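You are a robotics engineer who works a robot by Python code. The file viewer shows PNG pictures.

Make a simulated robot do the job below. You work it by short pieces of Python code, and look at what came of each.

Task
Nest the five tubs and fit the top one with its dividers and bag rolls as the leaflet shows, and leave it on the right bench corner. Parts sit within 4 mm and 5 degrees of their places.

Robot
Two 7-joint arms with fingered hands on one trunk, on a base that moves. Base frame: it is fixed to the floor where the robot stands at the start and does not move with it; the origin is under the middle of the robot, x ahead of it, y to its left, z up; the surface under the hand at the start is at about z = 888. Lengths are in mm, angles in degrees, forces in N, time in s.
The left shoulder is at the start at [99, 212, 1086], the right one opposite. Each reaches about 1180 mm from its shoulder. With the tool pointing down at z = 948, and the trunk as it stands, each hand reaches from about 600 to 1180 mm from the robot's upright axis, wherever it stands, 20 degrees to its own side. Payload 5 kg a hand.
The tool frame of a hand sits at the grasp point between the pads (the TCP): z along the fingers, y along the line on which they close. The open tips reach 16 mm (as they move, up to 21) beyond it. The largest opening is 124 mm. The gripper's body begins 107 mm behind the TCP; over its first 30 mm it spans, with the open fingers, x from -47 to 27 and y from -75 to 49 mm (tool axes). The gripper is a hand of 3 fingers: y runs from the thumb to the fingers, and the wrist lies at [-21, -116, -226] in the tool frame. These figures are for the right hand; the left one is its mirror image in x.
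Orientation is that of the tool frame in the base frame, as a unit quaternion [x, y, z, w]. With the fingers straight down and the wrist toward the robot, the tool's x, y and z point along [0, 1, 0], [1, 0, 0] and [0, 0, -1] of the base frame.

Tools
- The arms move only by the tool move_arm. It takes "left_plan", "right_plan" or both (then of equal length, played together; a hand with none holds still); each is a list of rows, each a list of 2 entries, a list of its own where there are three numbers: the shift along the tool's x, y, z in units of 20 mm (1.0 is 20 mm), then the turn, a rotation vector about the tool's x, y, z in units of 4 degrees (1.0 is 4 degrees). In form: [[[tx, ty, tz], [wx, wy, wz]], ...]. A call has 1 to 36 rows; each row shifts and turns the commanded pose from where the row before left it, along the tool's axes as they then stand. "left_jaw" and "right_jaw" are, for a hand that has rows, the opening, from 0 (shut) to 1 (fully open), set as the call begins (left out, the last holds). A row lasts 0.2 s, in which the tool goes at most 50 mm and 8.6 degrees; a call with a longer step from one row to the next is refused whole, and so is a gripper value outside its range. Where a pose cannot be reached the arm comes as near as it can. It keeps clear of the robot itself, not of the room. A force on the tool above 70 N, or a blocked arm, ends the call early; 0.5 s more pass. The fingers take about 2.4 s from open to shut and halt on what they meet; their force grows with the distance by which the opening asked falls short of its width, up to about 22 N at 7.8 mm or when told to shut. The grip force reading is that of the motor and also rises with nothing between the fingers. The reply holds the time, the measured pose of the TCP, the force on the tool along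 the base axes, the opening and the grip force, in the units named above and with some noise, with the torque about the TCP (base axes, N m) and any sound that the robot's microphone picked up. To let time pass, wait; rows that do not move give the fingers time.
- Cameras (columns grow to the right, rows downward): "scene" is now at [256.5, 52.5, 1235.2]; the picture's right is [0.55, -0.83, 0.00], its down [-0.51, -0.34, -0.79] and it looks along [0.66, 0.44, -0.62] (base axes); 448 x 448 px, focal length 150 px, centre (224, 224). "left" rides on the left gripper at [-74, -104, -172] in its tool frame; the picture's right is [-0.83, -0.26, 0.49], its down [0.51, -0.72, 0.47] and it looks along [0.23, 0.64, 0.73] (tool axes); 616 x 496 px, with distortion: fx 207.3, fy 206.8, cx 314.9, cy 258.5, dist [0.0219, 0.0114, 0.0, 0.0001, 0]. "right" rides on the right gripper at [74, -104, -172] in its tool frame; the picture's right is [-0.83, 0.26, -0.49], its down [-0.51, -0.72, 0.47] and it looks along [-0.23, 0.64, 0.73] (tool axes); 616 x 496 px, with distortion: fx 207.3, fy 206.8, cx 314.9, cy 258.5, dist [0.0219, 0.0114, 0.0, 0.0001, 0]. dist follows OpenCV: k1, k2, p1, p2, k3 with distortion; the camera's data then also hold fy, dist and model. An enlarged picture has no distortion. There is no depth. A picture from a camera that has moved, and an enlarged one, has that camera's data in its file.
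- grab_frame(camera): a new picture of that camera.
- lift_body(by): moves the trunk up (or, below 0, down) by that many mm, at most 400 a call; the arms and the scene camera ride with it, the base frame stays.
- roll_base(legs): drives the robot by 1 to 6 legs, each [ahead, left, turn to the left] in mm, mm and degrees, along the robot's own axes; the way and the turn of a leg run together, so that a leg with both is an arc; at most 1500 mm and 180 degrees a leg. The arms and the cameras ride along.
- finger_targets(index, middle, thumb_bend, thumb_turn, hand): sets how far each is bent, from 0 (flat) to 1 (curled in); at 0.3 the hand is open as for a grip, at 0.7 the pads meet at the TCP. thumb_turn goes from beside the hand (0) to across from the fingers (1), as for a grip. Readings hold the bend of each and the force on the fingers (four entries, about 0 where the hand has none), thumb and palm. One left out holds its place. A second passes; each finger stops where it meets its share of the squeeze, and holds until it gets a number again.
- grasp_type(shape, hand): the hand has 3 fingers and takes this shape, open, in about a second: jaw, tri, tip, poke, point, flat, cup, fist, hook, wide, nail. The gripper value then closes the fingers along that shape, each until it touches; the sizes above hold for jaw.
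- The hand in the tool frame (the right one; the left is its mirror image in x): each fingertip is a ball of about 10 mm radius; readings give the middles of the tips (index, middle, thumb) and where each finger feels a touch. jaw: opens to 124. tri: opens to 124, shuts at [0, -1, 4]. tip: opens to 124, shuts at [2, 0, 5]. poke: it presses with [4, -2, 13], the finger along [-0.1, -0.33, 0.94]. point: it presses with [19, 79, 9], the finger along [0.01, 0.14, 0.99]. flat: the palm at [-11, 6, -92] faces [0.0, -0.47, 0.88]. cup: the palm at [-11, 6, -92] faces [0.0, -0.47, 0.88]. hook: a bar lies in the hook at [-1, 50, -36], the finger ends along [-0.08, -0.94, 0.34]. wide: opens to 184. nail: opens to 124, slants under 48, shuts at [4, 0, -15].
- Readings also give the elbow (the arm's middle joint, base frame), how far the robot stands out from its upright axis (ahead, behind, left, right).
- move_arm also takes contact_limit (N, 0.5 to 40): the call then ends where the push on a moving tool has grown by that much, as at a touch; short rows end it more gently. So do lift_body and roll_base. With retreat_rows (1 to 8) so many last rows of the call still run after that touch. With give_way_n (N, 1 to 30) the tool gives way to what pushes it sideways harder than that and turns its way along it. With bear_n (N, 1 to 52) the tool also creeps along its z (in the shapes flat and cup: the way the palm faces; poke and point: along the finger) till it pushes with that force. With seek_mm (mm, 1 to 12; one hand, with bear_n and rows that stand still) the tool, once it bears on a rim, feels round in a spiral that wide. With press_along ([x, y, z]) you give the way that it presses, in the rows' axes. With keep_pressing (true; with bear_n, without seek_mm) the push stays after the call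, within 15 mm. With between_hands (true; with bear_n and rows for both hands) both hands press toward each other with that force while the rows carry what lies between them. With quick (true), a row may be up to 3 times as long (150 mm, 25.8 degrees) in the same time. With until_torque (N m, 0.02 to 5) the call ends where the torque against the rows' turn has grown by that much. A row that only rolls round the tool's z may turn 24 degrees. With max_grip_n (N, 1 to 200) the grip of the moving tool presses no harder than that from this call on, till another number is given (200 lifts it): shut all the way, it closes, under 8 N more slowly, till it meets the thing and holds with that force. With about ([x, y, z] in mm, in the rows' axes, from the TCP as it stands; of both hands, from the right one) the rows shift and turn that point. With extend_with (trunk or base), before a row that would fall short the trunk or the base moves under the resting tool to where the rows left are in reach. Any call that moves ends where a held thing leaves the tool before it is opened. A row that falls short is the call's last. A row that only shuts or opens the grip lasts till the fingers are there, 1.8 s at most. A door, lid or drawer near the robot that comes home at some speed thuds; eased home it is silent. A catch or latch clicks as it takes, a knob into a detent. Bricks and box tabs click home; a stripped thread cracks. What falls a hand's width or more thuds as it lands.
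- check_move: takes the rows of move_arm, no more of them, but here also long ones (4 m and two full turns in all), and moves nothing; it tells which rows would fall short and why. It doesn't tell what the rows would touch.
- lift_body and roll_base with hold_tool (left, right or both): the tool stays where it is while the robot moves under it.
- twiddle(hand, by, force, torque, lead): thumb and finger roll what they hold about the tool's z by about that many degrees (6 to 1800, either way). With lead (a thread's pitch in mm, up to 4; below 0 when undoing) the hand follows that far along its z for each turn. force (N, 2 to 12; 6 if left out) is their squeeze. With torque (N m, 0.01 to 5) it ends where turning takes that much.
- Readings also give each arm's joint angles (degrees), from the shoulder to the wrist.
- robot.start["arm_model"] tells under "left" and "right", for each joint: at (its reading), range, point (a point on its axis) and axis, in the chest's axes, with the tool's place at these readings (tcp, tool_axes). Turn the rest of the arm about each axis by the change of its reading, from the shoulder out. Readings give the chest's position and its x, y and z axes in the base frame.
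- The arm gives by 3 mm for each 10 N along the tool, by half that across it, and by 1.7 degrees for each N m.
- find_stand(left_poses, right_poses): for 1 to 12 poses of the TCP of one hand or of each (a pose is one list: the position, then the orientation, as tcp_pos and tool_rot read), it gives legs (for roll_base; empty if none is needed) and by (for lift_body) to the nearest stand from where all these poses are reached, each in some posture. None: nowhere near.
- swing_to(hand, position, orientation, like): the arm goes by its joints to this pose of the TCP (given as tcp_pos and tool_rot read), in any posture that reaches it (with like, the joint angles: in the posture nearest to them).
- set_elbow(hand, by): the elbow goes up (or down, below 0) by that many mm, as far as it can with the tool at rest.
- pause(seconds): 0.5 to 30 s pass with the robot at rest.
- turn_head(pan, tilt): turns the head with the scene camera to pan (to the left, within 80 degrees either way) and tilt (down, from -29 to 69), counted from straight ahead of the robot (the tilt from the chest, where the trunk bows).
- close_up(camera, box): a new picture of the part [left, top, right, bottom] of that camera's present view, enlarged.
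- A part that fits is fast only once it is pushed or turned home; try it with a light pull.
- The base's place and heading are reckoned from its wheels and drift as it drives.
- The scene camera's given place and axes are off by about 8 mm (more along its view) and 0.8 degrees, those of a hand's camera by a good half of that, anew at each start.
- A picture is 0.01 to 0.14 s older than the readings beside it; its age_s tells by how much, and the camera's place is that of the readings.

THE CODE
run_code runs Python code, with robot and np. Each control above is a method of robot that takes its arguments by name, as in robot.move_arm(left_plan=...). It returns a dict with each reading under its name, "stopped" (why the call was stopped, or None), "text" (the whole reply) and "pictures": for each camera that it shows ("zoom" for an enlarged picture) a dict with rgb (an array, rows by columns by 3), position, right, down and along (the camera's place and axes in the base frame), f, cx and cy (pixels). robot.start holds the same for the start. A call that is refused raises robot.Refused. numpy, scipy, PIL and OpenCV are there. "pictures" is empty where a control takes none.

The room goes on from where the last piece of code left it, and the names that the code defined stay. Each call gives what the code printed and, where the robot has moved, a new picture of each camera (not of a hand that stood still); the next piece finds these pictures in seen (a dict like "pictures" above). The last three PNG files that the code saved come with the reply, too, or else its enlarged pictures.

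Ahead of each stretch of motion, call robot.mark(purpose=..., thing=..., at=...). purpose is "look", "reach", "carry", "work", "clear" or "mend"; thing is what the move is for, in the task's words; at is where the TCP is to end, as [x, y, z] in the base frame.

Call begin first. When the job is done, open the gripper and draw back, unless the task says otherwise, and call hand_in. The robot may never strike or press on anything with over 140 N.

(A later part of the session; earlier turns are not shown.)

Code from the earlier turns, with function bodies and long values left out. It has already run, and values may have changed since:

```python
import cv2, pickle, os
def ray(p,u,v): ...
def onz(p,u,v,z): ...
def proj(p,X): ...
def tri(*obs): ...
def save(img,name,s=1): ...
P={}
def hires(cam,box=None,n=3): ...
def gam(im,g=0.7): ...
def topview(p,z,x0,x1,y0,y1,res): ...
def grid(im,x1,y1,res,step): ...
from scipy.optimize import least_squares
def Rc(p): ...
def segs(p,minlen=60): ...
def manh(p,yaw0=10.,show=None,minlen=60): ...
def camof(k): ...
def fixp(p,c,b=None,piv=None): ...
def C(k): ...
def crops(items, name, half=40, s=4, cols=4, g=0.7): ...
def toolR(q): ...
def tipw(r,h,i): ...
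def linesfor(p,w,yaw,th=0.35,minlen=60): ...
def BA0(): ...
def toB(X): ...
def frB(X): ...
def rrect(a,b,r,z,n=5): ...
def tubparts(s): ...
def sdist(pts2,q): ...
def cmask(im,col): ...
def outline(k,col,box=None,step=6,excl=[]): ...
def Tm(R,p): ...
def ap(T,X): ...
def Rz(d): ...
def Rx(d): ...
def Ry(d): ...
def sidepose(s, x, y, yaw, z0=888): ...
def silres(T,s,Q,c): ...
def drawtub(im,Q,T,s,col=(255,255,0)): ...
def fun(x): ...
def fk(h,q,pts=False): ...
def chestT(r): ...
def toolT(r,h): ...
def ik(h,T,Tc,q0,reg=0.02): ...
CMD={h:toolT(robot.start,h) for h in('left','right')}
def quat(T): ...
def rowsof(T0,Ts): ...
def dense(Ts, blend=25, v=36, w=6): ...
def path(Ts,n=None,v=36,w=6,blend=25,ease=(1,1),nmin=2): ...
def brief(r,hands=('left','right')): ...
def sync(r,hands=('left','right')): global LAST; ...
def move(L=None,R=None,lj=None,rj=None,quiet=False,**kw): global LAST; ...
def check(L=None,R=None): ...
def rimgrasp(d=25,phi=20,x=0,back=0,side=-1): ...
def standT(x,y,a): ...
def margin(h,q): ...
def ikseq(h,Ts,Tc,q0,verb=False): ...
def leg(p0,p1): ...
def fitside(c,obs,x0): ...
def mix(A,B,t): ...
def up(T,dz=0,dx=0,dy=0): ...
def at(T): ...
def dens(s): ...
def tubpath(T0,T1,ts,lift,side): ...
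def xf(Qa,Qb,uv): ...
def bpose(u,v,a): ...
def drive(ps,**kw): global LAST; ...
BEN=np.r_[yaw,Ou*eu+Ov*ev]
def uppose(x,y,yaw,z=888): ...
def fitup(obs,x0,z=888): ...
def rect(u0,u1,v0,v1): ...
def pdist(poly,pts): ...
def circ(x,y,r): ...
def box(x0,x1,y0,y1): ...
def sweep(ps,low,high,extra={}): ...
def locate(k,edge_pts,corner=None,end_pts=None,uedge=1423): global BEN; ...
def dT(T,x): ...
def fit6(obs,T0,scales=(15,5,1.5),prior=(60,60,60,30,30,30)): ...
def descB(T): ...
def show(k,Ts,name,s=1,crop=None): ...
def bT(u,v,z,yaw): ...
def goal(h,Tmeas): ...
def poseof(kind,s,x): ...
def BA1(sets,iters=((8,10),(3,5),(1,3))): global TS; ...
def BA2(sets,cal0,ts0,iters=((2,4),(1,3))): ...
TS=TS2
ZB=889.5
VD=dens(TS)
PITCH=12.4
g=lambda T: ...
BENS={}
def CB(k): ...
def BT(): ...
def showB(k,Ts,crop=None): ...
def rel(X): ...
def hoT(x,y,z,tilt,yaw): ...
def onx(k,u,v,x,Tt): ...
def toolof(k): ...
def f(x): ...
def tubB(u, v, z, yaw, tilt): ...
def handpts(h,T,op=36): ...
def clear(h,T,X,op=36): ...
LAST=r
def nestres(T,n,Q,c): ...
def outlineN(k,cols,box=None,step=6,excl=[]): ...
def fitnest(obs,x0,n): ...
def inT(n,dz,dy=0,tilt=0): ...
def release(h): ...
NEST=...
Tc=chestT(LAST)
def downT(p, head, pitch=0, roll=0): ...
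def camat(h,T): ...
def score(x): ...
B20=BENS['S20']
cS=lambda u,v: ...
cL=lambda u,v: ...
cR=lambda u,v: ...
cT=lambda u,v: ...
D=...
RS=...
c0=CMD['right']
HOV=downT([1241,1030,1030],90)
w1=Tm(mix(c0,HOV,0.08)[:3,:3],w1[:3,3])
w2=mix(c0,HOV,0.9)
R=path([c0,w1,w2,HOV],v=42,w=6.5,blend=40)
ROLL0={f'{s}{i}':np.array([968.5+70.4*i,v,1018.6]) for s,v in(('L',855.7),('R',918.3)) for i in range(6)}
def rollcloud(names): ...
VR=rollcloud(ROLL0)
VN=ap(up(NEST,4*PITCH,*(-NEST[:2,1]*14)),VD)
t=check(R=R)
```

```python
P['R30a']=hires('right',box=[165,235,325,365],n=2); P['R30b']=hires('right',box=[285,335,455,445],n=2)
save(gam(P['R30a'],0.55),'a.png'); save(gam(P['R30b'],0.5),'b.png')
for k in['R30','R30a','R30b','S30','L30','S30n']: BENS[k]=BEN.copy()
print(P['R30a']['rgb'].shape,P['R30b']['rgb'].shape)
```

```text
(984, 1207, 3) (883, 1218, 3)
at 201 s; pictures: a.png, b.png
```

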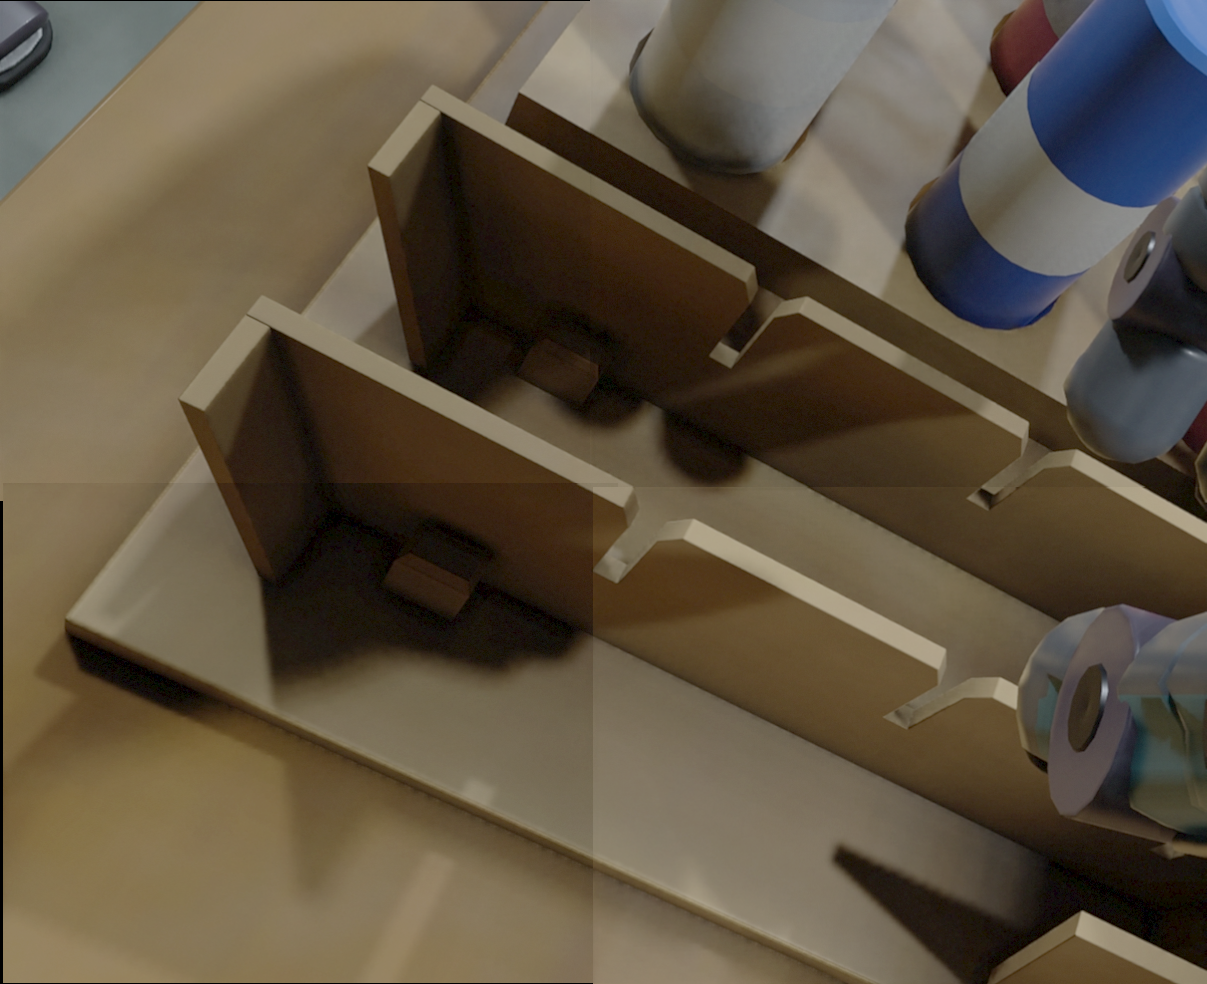

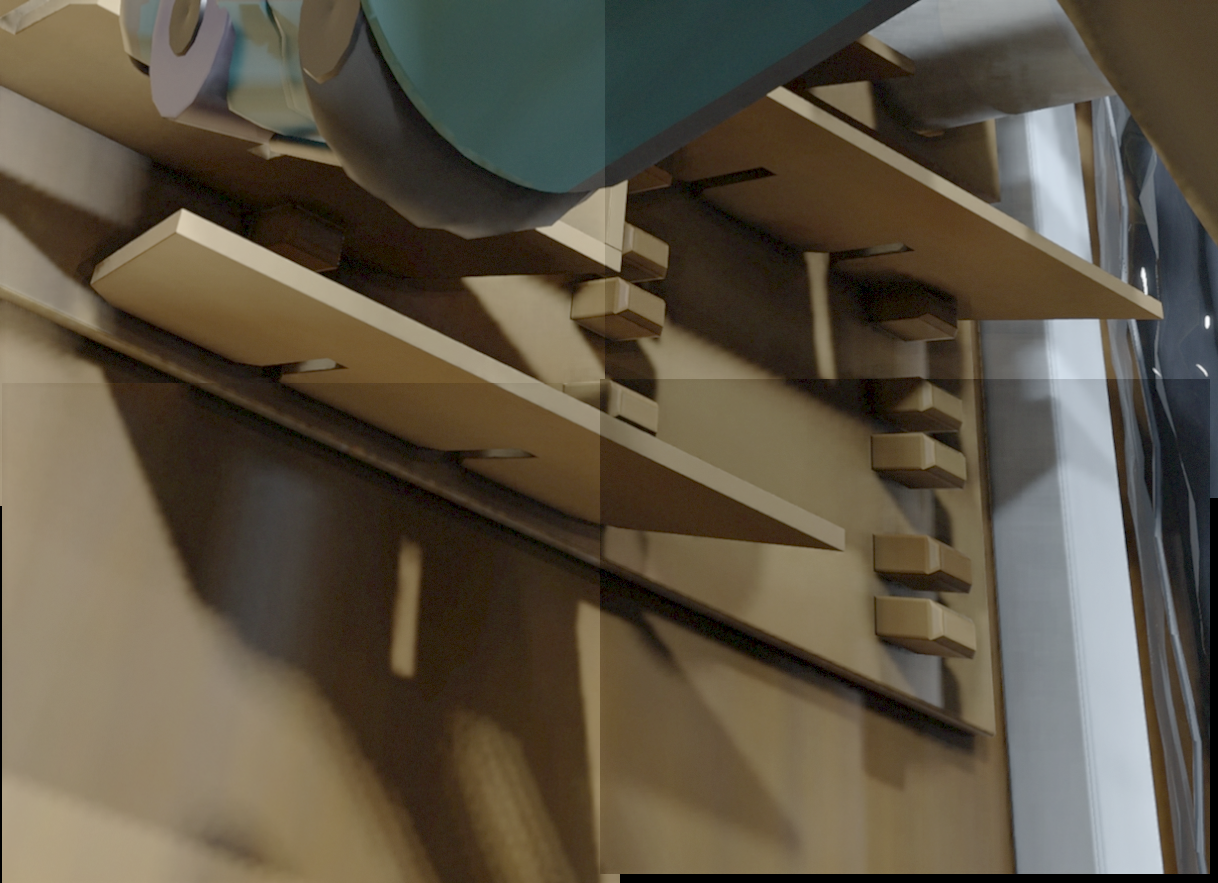

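```python
from scipy.ndimage import map_coordinates
def samp(Q,X):
    uv=proj(Q,X); im=Q['rgb']
    return np.stack([map_coordinates(im[...,c],[uv[:,1],uv[:,0]],order=1,output=float) for c in range(3)],1)
def findtop(Q,c,rad=(3.6,17.3),span=7,wts=(1,1)):
    # centre of a roll's top (on the plane z=c[2]) by its hole and its rim
    res=0.2; n=int((span+22)/res); g=np.arange(-n,n+1)*res
    X,Y=np.meshgrid(g,g); pts=np.stack([c[0]+X.ravel(),c[1]+Y.ravel(),np.full(X.size,c[2])],1)
    uv=proj(Q,pts); im=cv2.remap(Q['rgb'],uv[:,0].reshape(X.shape).astype(np.float32),uv[:,1].reshape(X.shape).astype(np.float32),cv2.INTER_CUBIC).astype(np.float32)
    im=cv2.GaussianBlur(np.log(im+12),(0,0),1.5)
    gx=cv2.Sobel(im,cv2.CV_32F,1,0); gy=cv2.Sobel(im,cv2.CV_32F,0,1)
    m=int(span/res); S=np.zeros((2*m+1,2*m+1))
    for r_,w_ in zip(rad,wts):
        if w_==0: continue
        Sr=np.zeros_like(S)
        for t in np.linspace(0,2*np.pi,48,endpoint=False):
            i,j=n+int(round(r_*np.sin(t)/res)),n+int(round(r_*np.cos(t)/res))
            Sr+=np.sqrt(np.linalg.norm(gx[i-m:i+m+1,j-m:j+m+1]*np.cos(t)+gy[i-m:i+m+1,j-m:j+m+1]*np.sin(t),axis=2))
        S+=w_*Sr/48
    i,j=np.unravel_index(S.argmax(),S.shape)
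    return np.array([c[0]+(j-m)*res,c[1]+(i-m)*res,c[2]]),S.max()/np.median(S),im
T_=[]
for k,ns in(('R30',['R5','L5','L4','R4']),('S30',['R5','L5','L0','R2']),('L30',['L0','L1','R0','L2'])):
    for n in ns:
        X,sc,im=findtop(C(k),frB(ROLL0[n]),wts=(1,0)); print(k,n,toB(X)-ROLL0[n],round(sc,2))
        im=np.clip(np.exp(im)-12,0,255).astype(np.uint8); c=(im.shape[0]//2+(X-frB(ROLL0[n]))[:2]/0.2)
        for r_ in(3.6,17.3,19.3): cv2.circle(im,(int(c[0]),int(c[1])),int(r_/0.2),(255,255,0),1)
        T_.append(im)
save(np.vstack([np.hstack(T_[i:i+4]) for i in(0,4,8)]),'a.png')
```

```text
R30 R5 [ 1.55 -4.63  0.  ] 4.64
R30 L5 [ 1.55 -4.63  0.  ] 4.03
R30 L4 [ 1.17 -4.52  0.  ] 4.88
R30 R4 [ 0.98 -4.46  0.  ] 4.12
S30 R5 [ 0.19 -0.06  0.  ] 4.21
S30 L5 [0.3  0.33 0.  ] 3.28
S30 L0 [-0.19  0.06  0.  ] 3.05
S30 R2 [0. 0. 0.] 3.58
L30 L0 [-0.59  2.26  0.  ] 3.39
L30 L1 [-0.53  2.45  0.  ] 3.48
L30 R0 [-0.7   1.87  0.  ] 3.04
code88:22: RuntimeWarning: invalid value encountered in scalar divide
  return np.array([c[0]+(j-m)*res,c[1]+(i-m)*res,c[2]]),S.max()/np.median(S),im
L30 L2 [-8.69 -4.73  0.  ] nan
at 201 s; pictures: a.png
```

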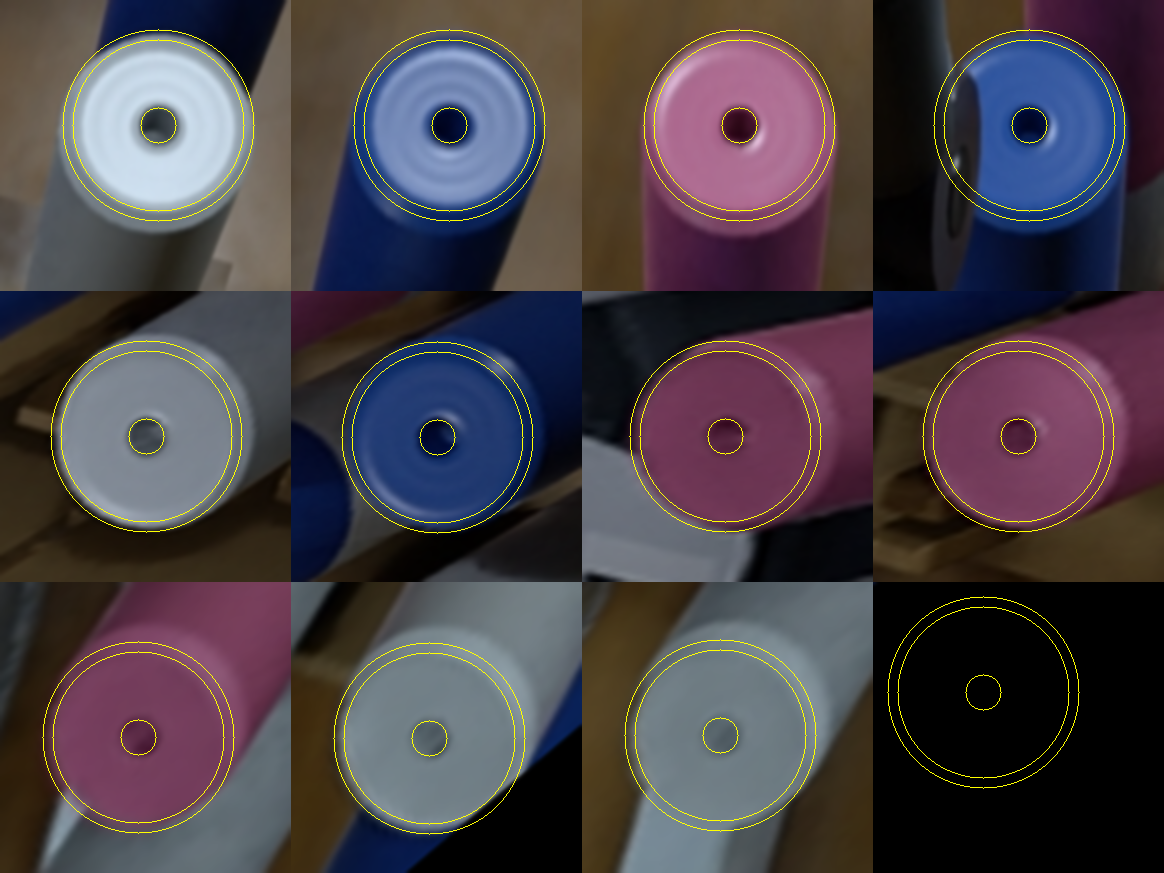

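```python
import warnings; warnings.filterwarnings('ignore')
def BTof(b): return Tm(Rz(b[0]),np.r_[b[1:],0])
STD={'A':BENS['S19z'],'B':B20,'C':BEN.copy()}
views={'A':['S19z','S18','S16','S15','R16','R18','R19','R15'],'B':['S23','S25','L20','L23','R21','R22'],'C':['S29t','S30','R30','L30','R29','R28','R26']}
RO=[]
for st_,ks in views.items():
    for k in ks:
        Q=C(k); got=[]
        for n,X in ROLL0.items():
            Xw=ap(BTof(STD[st_]),X+[0,0,1.5]); 
            if (Xw-Q['position'])@Q['along']<50: continue
            uv=proj(Q,Xw)[0]; H_,W_=Q['rgb'].shape[:2]
            if not(25<uv[0]<W_-25 and 25<uv[1]<H_-25): continue
            el=np.degrees(np.arcsin((Q['position'][2]-Xw[2])/np.linalg.norm(Q['position']-Xw)))
            if el<17: continue
            Y,sc,im=findtop(Q,Xw,wts=(1,0),span=9)
            if sc>2.7 and np.linalg.norm(Y-Xw)<9: RO.append((st_,k,n,proj(Q,Y)[0])); got.append((n,np.round(ap(np.linalg.inv(BTof(STD[st_])),Y)[:2]-X[:2],1).tolist()))
        print(k,got)
```

```text
S19z [('L0', [-3.6, 0.3]), ('L1', [-3.5, 0.9]), ('L2', [-3.8, 1.2]), ('L3', [-3.8, 1.4]), ('L4', [-3.7, 1.8]), ('L5', [-3.8, 2.0]), ('R0', [-4.1, 0.2]), ('R1', [-4.3, 0.3]), ('R2', [-4.2, 0.7]), ('R3', [-4.0, 1.3]), ('R4', [-4.2, 1.5]), ('R5', [-3.9, 1.6])]
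S18 [('L0', [-4.0, 0.4]), ('L1', [-4.0, 0.6]), ('L2', [-4.0, 1.3]), ('R0', [-4.3, 0.1]), ('R1', [-4.3, 0.3])]
S16 [('L0', [-3.8, 0.4]), ('L1', [-3.8, 0.6]), ('R0', [-4.4, -0.3])]
S15 [('L0', [-3.8, 0.6]), ('L1', [-4.3, 0.1]), ('L2', [-4.1, 1.1]), ('R0', [-4.4, -0.3]), ('R1', [-4.1, 0.2])]
R16 [('L3', [-7.1, 3.1])]
R18 [('L4', [-2.7, -4.7])]
R19 [('L4', [-3.4, 4.4])]
R15 []
S23 [('L0', [0.3, 0.3]), ('L1', [-0.0, 0.6]), ('L2', [0.3, 0.3]), ('L3', [-0.2, 0.1]), ('L4', [0.4, 0.7]), ('L5', [-0.1, 0.4]), ('R0', [-0.1, -0.2]), ('R1', [0.2, 0.1]), ('R2', [-0.3, -0.3]), ('R3', [0.3, 0.3]), ('R4', [0.2, -0.1]), ('R5', [0.3, 0.3])]
S25 [('R2', [0.7, 0.4]), ('R3', [0.7, 0.4])]
L20 [('L2', [2.1, 0.2]), ('L3', [2.1, 0.2]), ('R3', [1.9, 0.1]), ('R4', [1.9, 0.1])]
L23 [('L3', [-0.1, -1.6]), ('L4', [-0.3, -1.2]), ('L5', [-0.3, -1.2]), ('R5', [-0.4, -1.5])]
R21 [('L0', [1.0, -1.5]), ('L1', [1.2, -1.0]), ('R0', [1.3, -1.2]), ('R1', [1.1, -1.2])]
R22 []
S29t [('L0', [2.0, -1.0]), ('L1', [1.7, -1.1]), ('L2', [1.6, -0.9]), ('L3', [1.6, -1.1]), ('L4', [1.6, -1.1]), ('L5', [1.4, -1.0]), ('R0', [2.1, -1.4]), ('R1', [1.8, -1.6]), ('R2', [1.7, -1.1]), ('R3', [1.5, -1.3]), ('R4', [1.5, -1.3]), ('R5', [1.4, -1.5])]
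S30 [('L0', [1.9, -1.2]), ('L1', [1.8, -0.9]), ('L2', [1.6, -0.9]), ('L3', [1.6, -1.1]), ('L4', [1.6, -1.1]), ('L5', [1.6, -0.9]), ('R0', [1.9, -1.4]), ('R1', [1.6, -1.5]), ('R2', [1.7, -1.3]), ('R3', [1.7, -1.3]), ('R4', [1.5, -1.3]), ('R5', [1.4, -1.5])]
R30 [('L4', [1.8, -2.2]), ('L5', [1.6, -2.3]), ('R4', [1.5, -2.5]), ('R5', [1.5, -2.7])]
L30 [('L0', [0.3, -0.9]), ('L1', [0.1, -0.4]), ('R0', [0.2, -1.3])]
R29 []
R28 [('L3', [-0.3, 2.6])]
R26 [('L3', [2.0, -0.2]), ('R2', [2.1, -0.6]), ('R3', [2.1, -0.6])]
at 201 s; pictures: none, as the robot has not moved
```

```python
for k in ['L30','S30n','R30','S30']:
    print(k,P[k]['rgb'].shape,P[k]['f'],P[k]['cx'],P[k]['cy'])
save(gam(P['L30']),'a.png'); save(gam(P['S30']),'b.png'); save(gam(P['R30']),'c.png')
```

```text
L30 (1438, 1774, 3) 623.5 905.5 738.7250482936252
S30n (447, 447, 3) 731.1 487.00000000000006 170.4
R30 (1438, 1774, 3) 623.5 905.5 738.7250482936252
S30 (877, 877, 3) 1293.4 -430.8 387.7
at 201 s; pictures: a.png, b.png, c.png
```

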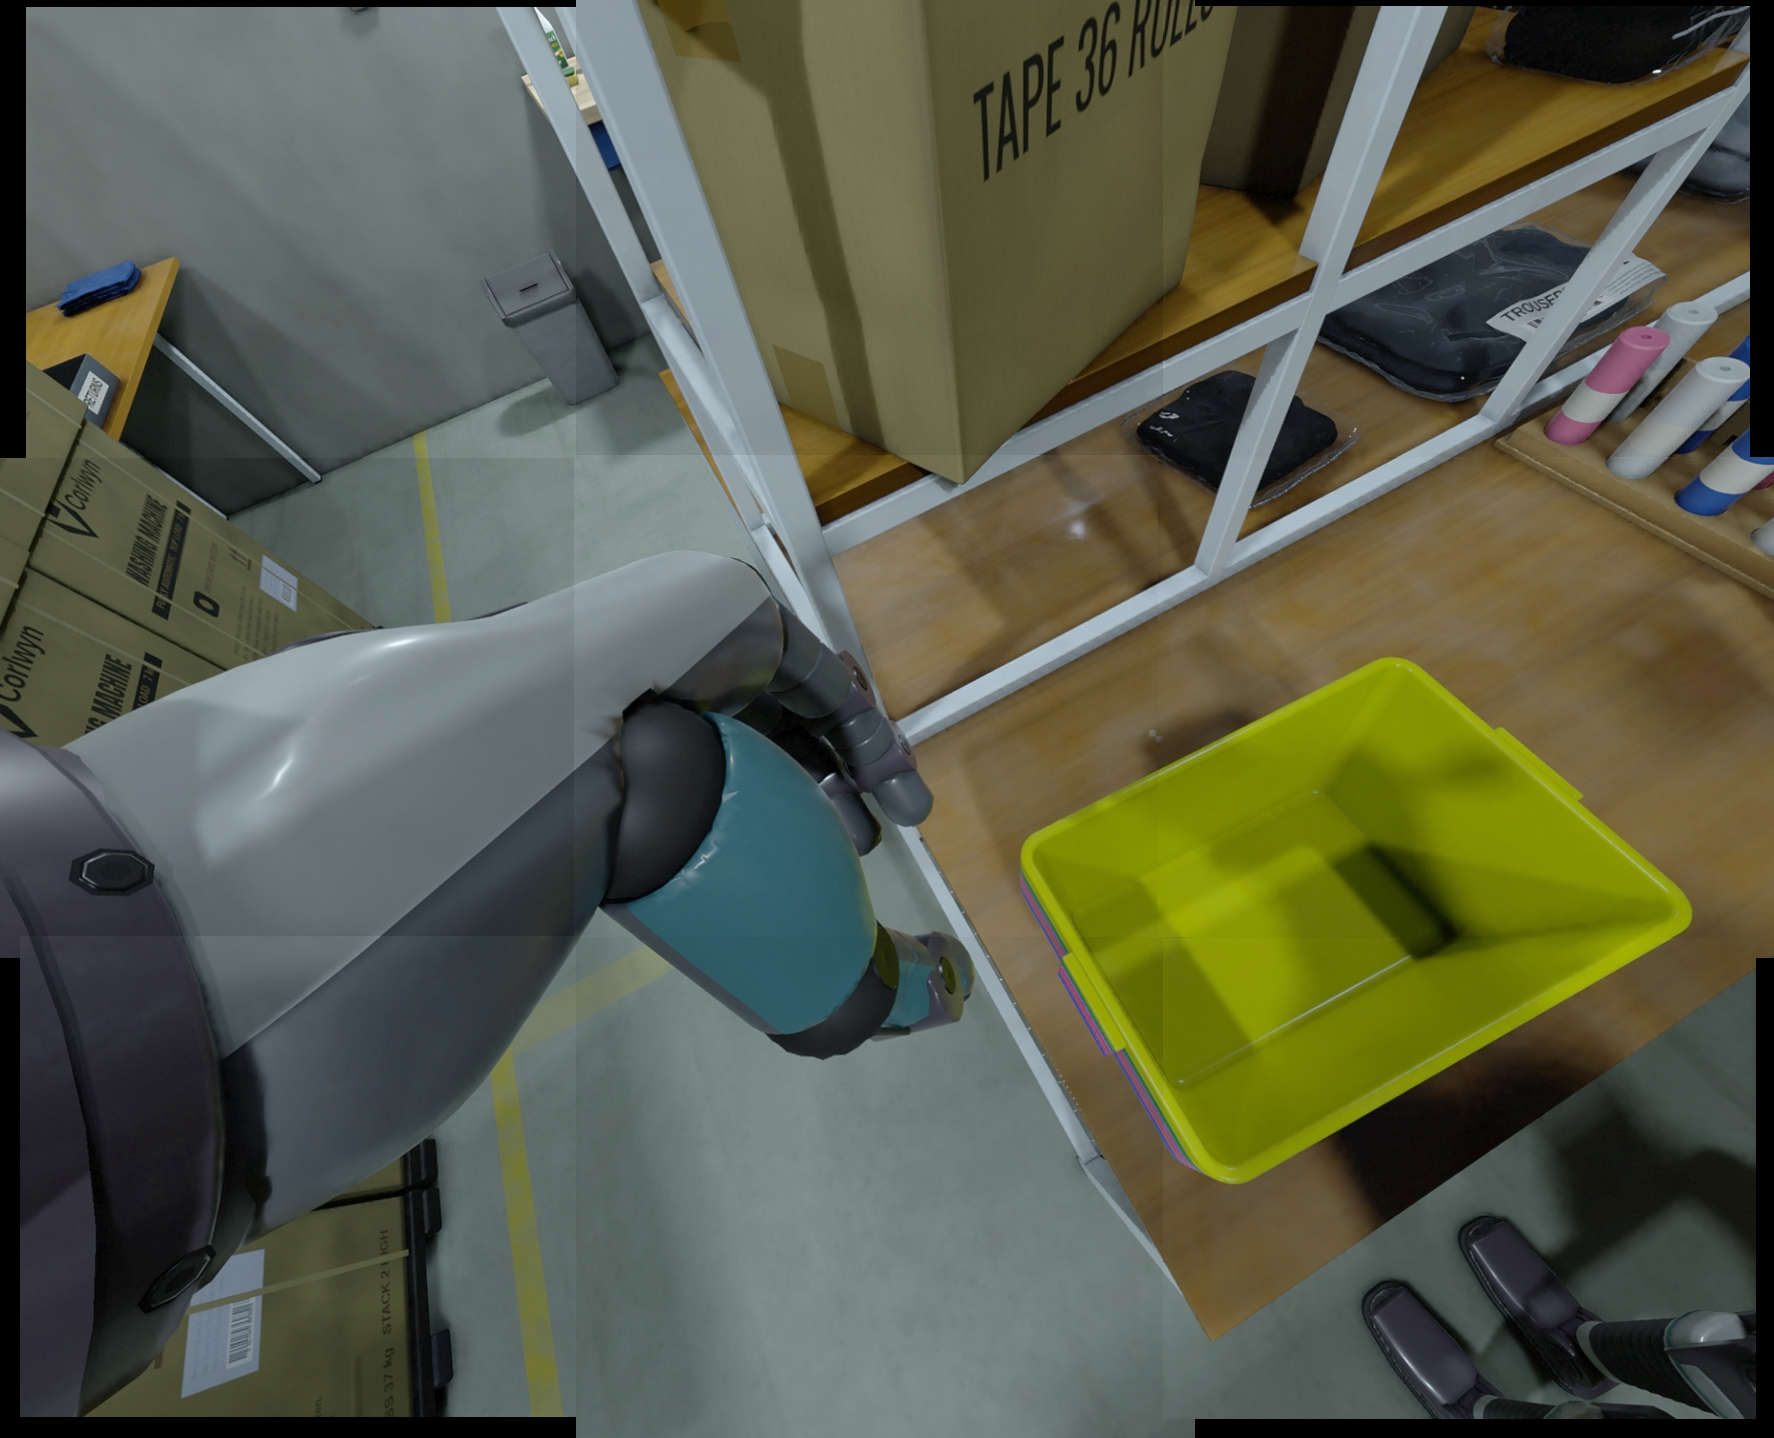

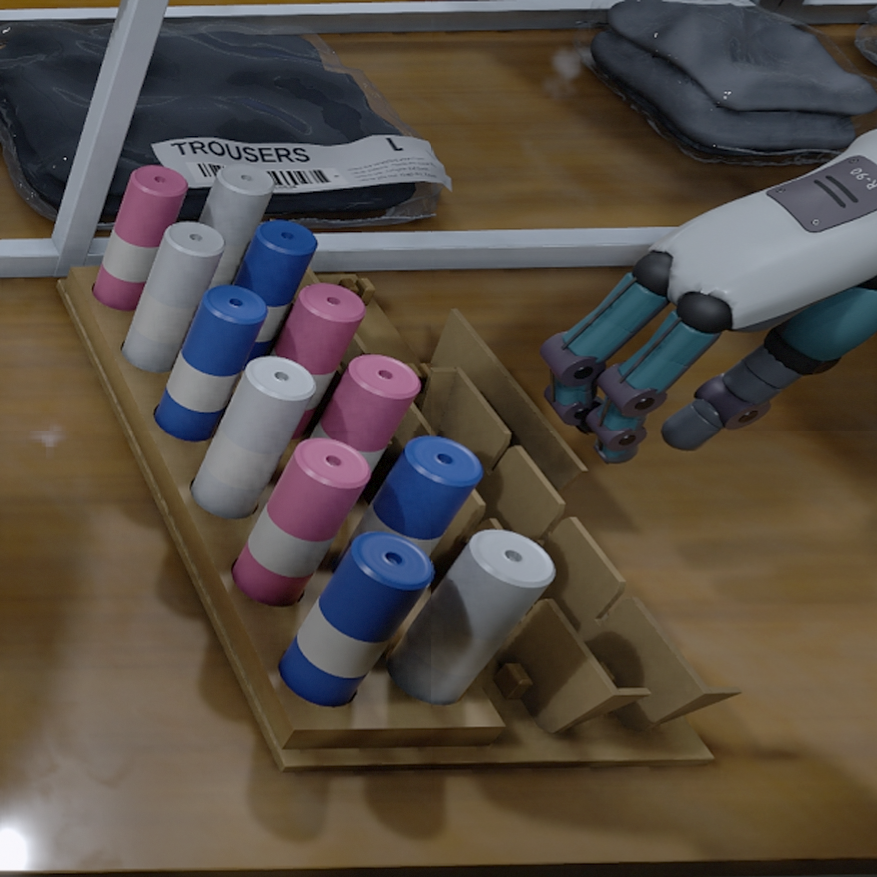

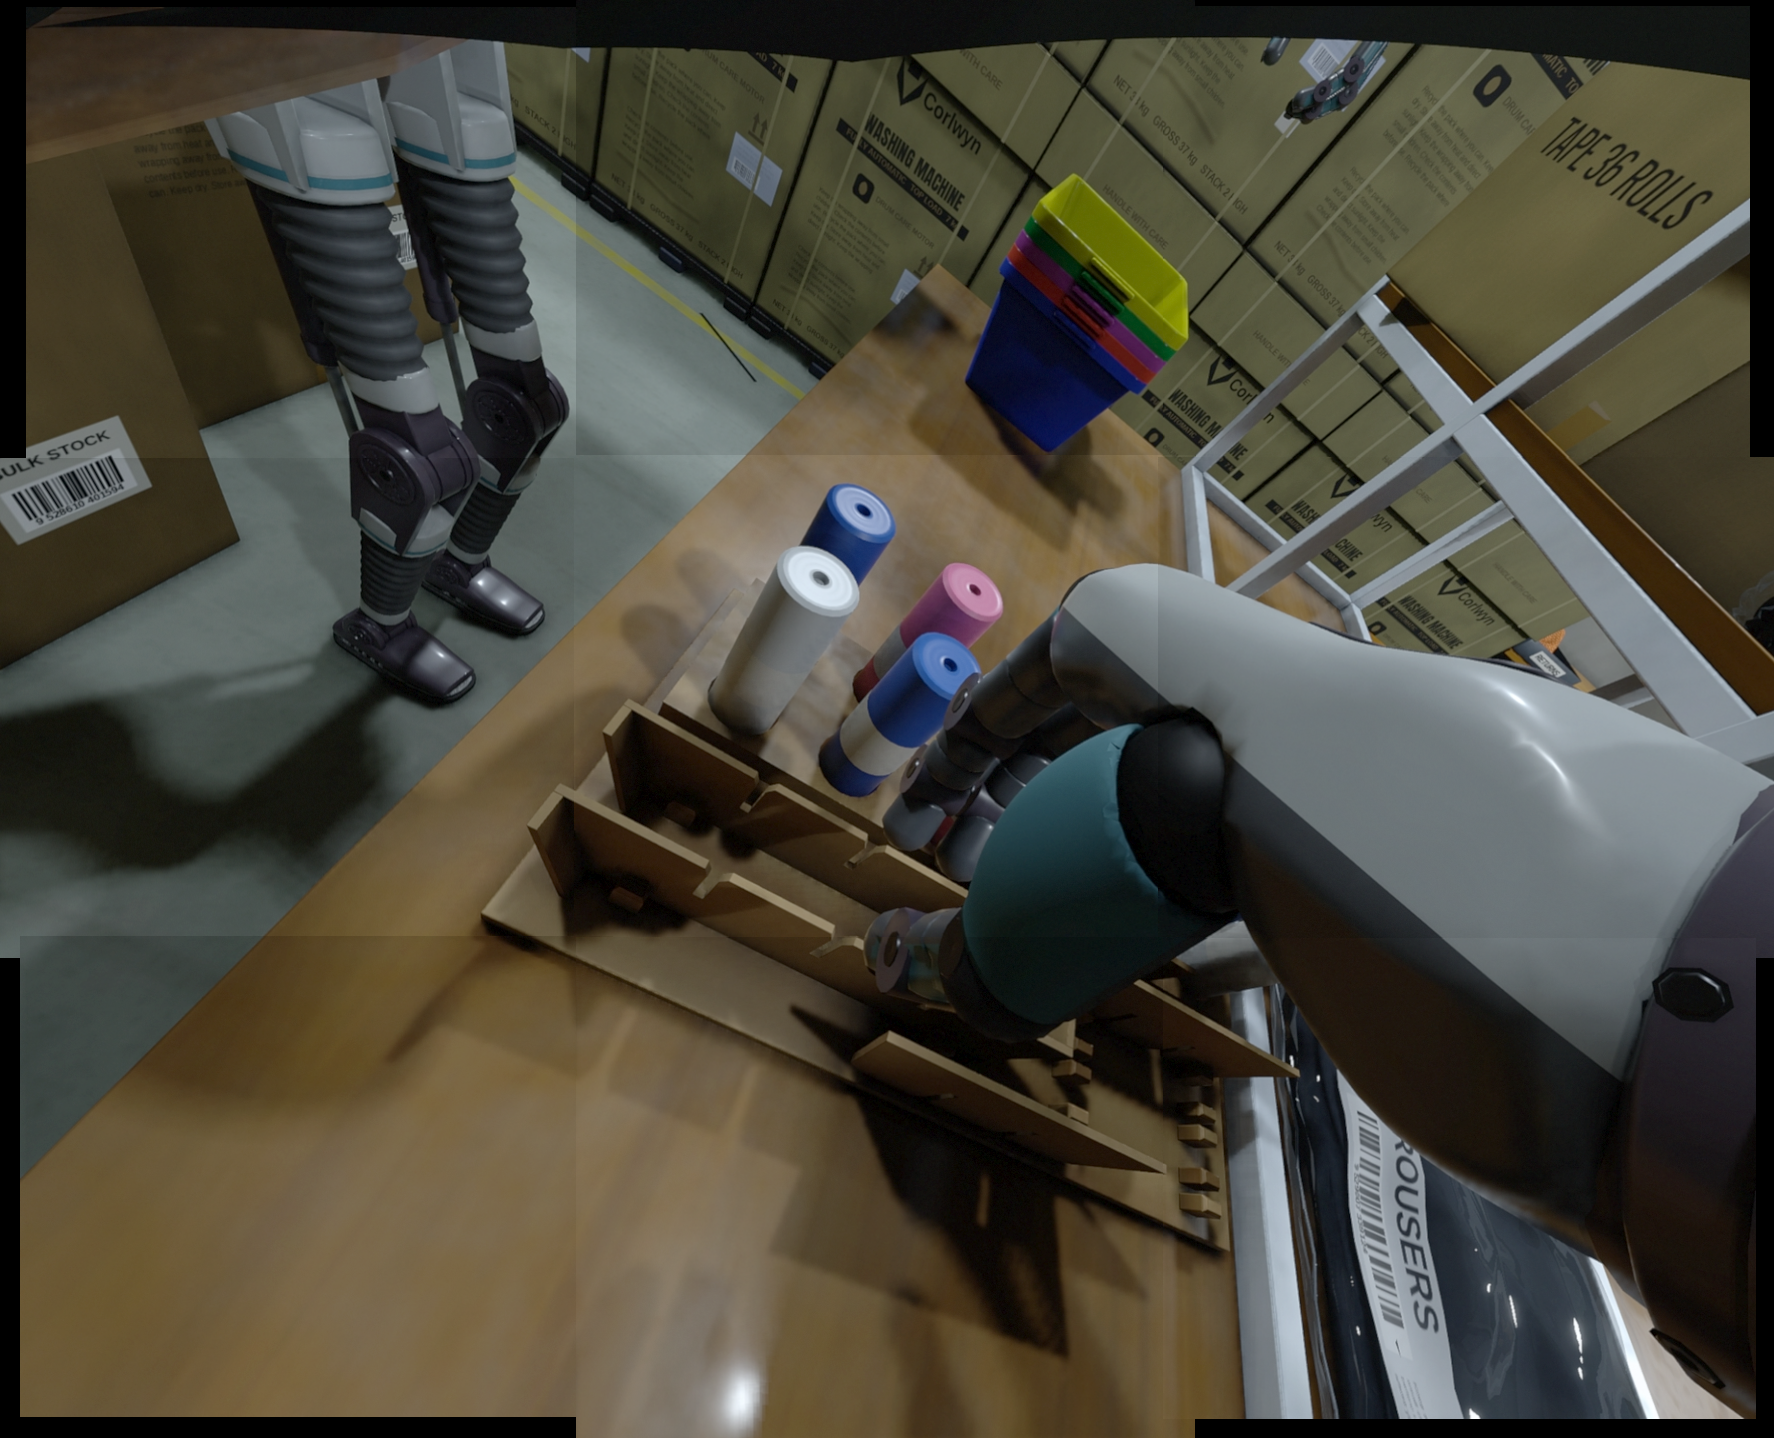

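```python
P['S30n']=hires('scene',[70,190,210,330],2) if False else P['S30n']
save(gam(P['S30n']),'b.png',2)
p=frB([1232,184,0]); 
obs=[('L30',outlineN('L30',['yellow','green','purple','red','blue'],[1000,640,1720,1200],8)),('S30n',outlineN('S30n',['yellow','green','purple','red','blue'],None,5)),('R30',outlineN('R30',['yellow','green','purple','red','blue'],[940,160,1210,465],5))]
print([len(o[1]) for o in obs])
for o in obs: fitnest([o],[p[0],p[1],86+BEN[0]],5)
NEST=fitnest(obs,[p[0],p[1],86+BEN[0]],5)
YT=up(NEST,4*PITCH)
show('L30',[YT],'a.png',1,[960,620,1760,1220]); show('S30n',[NEST,YT],'b.png',2); show('R30',[NEST,YT],'c.png',2,[900,140,1250,490])
```

```text
[200, 201, 127]
nest [1651.42  157.57  103.93] bench [1230.09  188.26] 87.49722012497122 1.034524599558722
nest [1651.41  147.73  104.46] bench [1227.29  178.83] 88.03134758235761 1.6375454235274987
nest [1650.69  152.63  102.81] bench [1227.99  183.73] 86.38556935035949 0.9977092329606876
nest [1652.91  151.59  103.88] bench [1229.82  182.11] 87.45556072561743 1.9537305595537262
at 201 s; pictures: a.png, b.png, c.png
```

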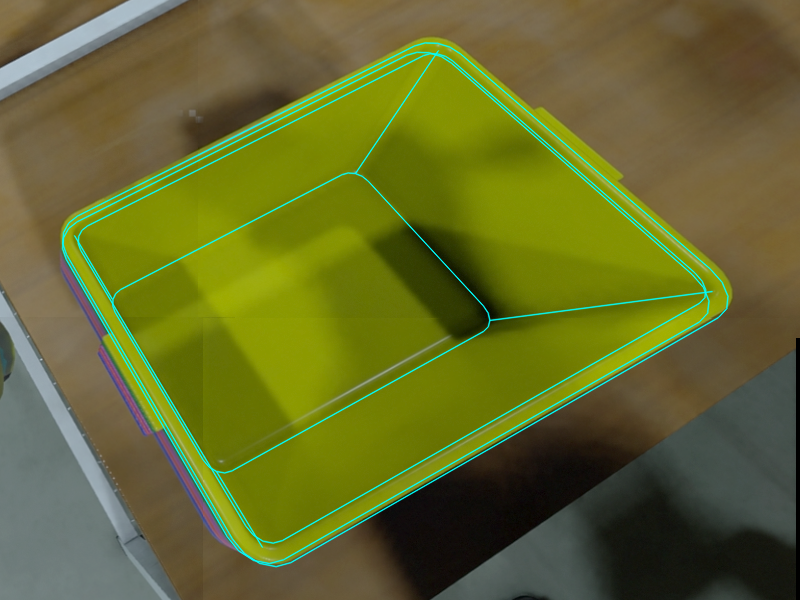

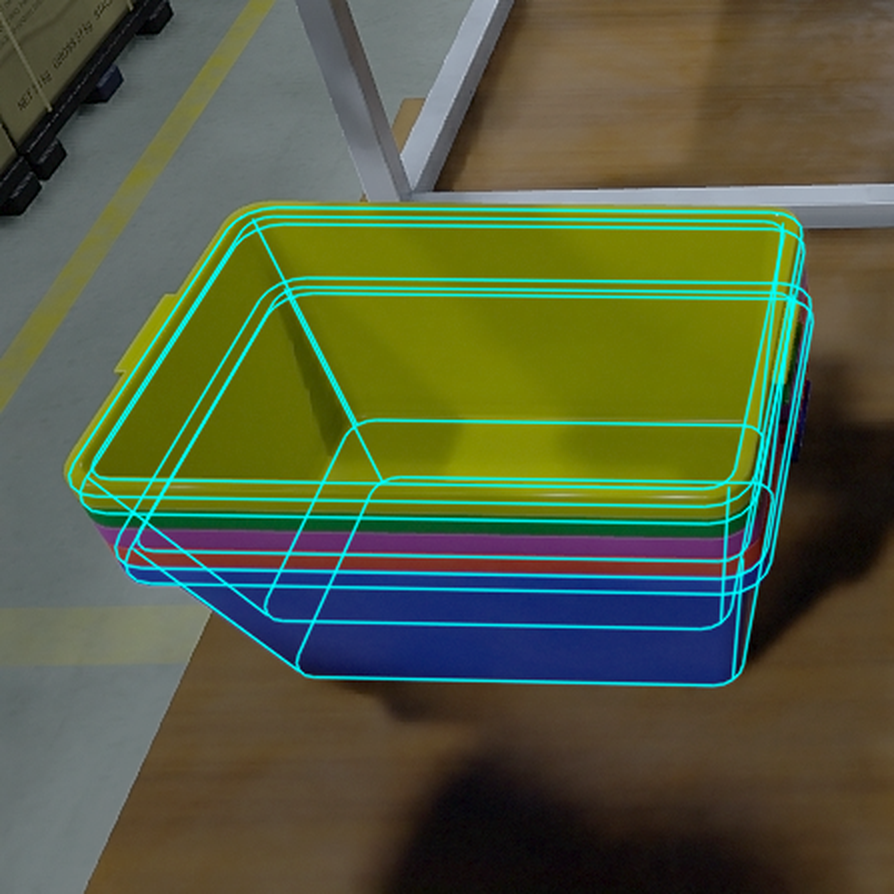

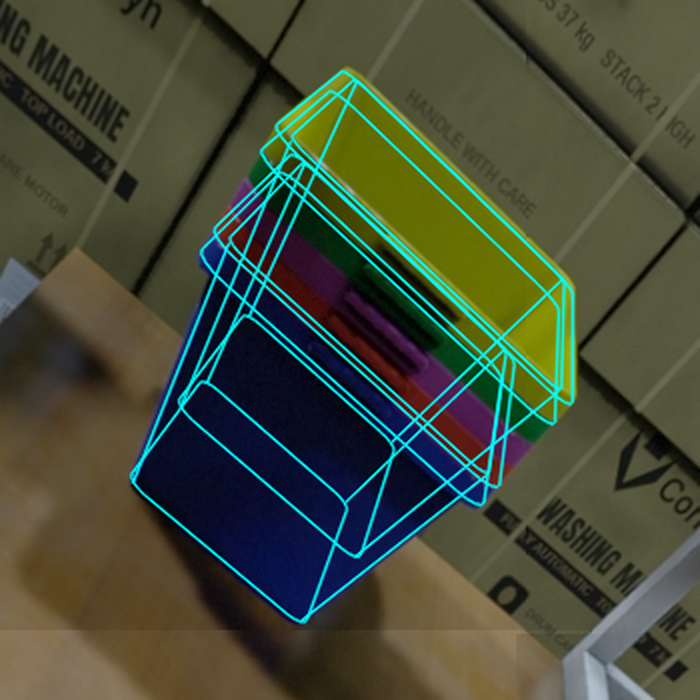

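```python
def fitnest2(obs,x0):
    global PITCH
    Qs={k:C(k) for k,_ in obs}
    def f(x):
        global PITCH
        PITCH=x[3]
        return np.concatenate([nestres(uppose(x[0],x[1],x[2],x[4]),5,Qs[k],pts) for k,pts in obs]+[[(x[4]-ZB)*0.5]])
    x=np.array(x0,float)
    for fs in [10,3,1.2]:
        s=least_squares(f,x,loss='cauchy',f_scale=fs,diff_step=1e-5); x=s.x
    PITCH=x[3]
    print(x,toB([x[0],x[1],0])[:2],x[2]-BEN[0],np.median(np.abs(s.fun))); return uppose(x[0],x[1],x[2],x[4])
for ob in ([obs[0],obs[1]],[obs[0],obs[2]],[obs[1],obs[2]],obs): NEST=fitnest2(ob,[1652,152,103.9,12.4,ZB])
YT=up(NEST,4*PITCH); print(YT)
show('L30',[YT],'a.png',1,[960,620,1760,1220]); show('S30n',[NEST,YT],'b.png',2); show('R30',[NEST,YT],'c.png',2,[900,140,1250,490])
```

```text
[1651.6   151.51  103.95   14.51  887.28] [1228.55  182.4 ] 87.51877102103133 1.0557680632299196
[1651.56  151.86  103.83   14.24  888.23] [1228.6   182.74] 87.40121023618711 1.0384260102325698
[1652.65  149.43  103.63   13.61  887.5 ] [1228.96  180.11] 87.20529399959653 0.48755450106398257
[1651.82  151.75  103.86   14.21  887.78] [1228.83  182.56] 87.43048244933394 1.3127100326230448
[[  -0.24   -0.97    0.   1651.82]
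 [   0.97   -0.24    0.    151.75]
 [   0.      0.      1.    944.63]
 [   0.      0.      0.      1.  ]]
at 201 s; pictures: a.png, b.png, c.png
```

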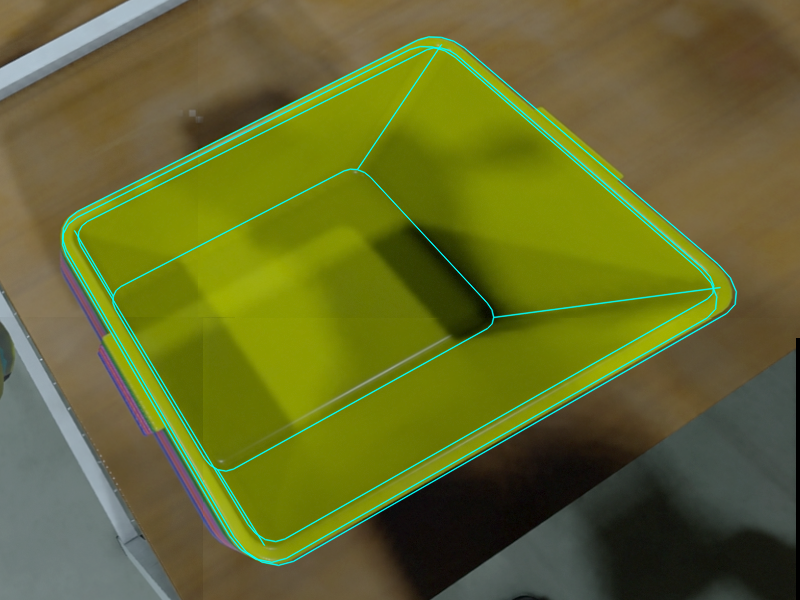

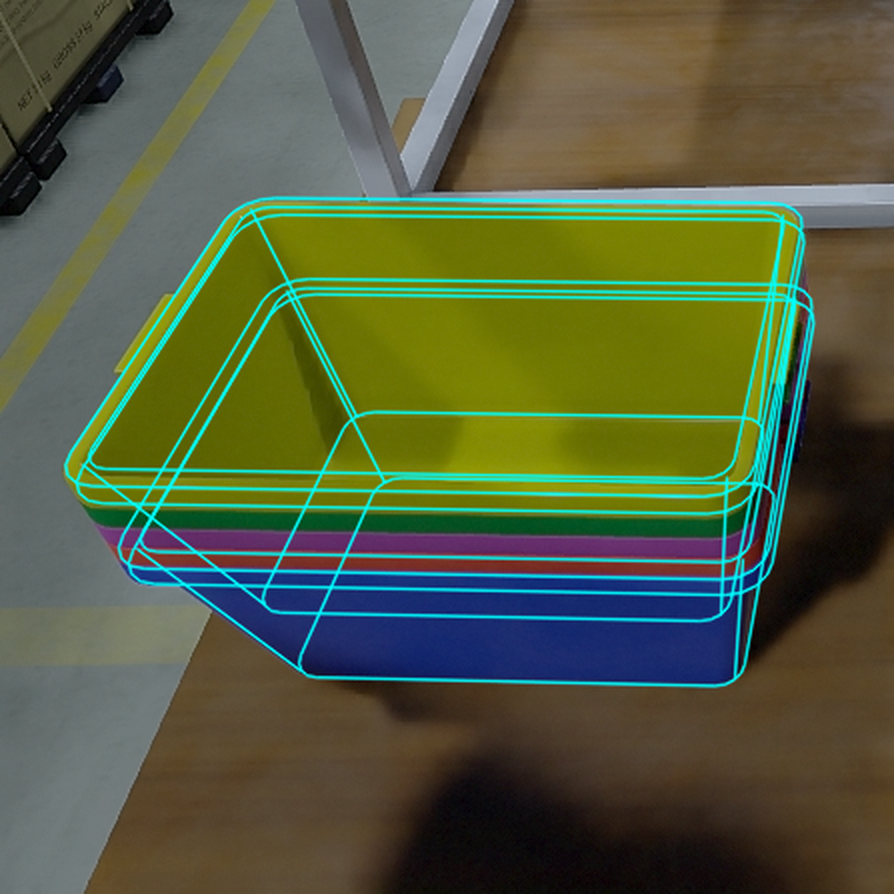

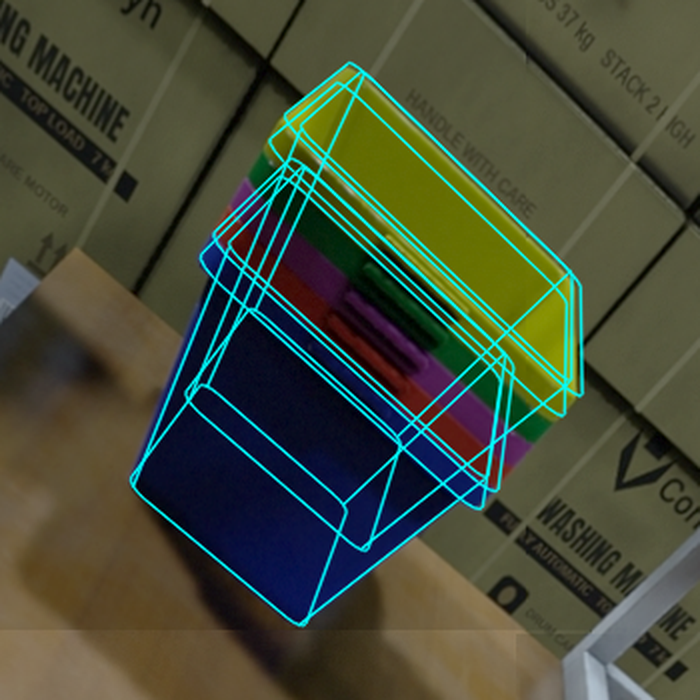

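```python
NEST=fitnest2([obs[1],obs[2]],[1652,152,103.9,12.4,ZB]); YT=up(NEST,4*PITCH)
def zoom(cam,box): return robot.close_up(camera=cam,box=[int(round(b)) for b in box])['pictures']['zoom']
raw={c:robot.grab_frame(camera=c)['pictures'][c] for c in('scene','left','right')}
for c in raw:
    uv=proj(raw[c],np.vstack([ap(NEST,tubparts(TS)[0]),ap(YT,tubparts(TS)[1])])); print(c,uv.min(0),uv.max(0))
P['Rn']=zoom('right',[325,60,425,165])
P['Sn']=hires('scene',[125,195,220,275],2)
P['Ln']=hires('left',[345,220,605,425],3)
print([ (P[k]['rgb'].shape,P[k]['f']) for k in('Rn','Sn','Ln')])
save(gam(P['Rn']),'a.png',1.6); save(gam(P['Sn']),'b.png'); save(gam(P['Ln']),'c.png')
```

```text
[1652.65  149.43  103.63   13.61  887.5 ] [1228.96  180.11] 87.20529399959653 0.48755450106398257
scene [127.31 210.47] [204.07 260.99]
left [349.76 230.19] [584.62 405.88]
right [334.84  63.71] [410.91 160.84]
[((500, 616, 3), 1026.4), ((813, 877, 3), 1358.9), ((1484, 1779, 3), 1492.5)]
at 201 s; pictures: a.png, b.png, c.png
```

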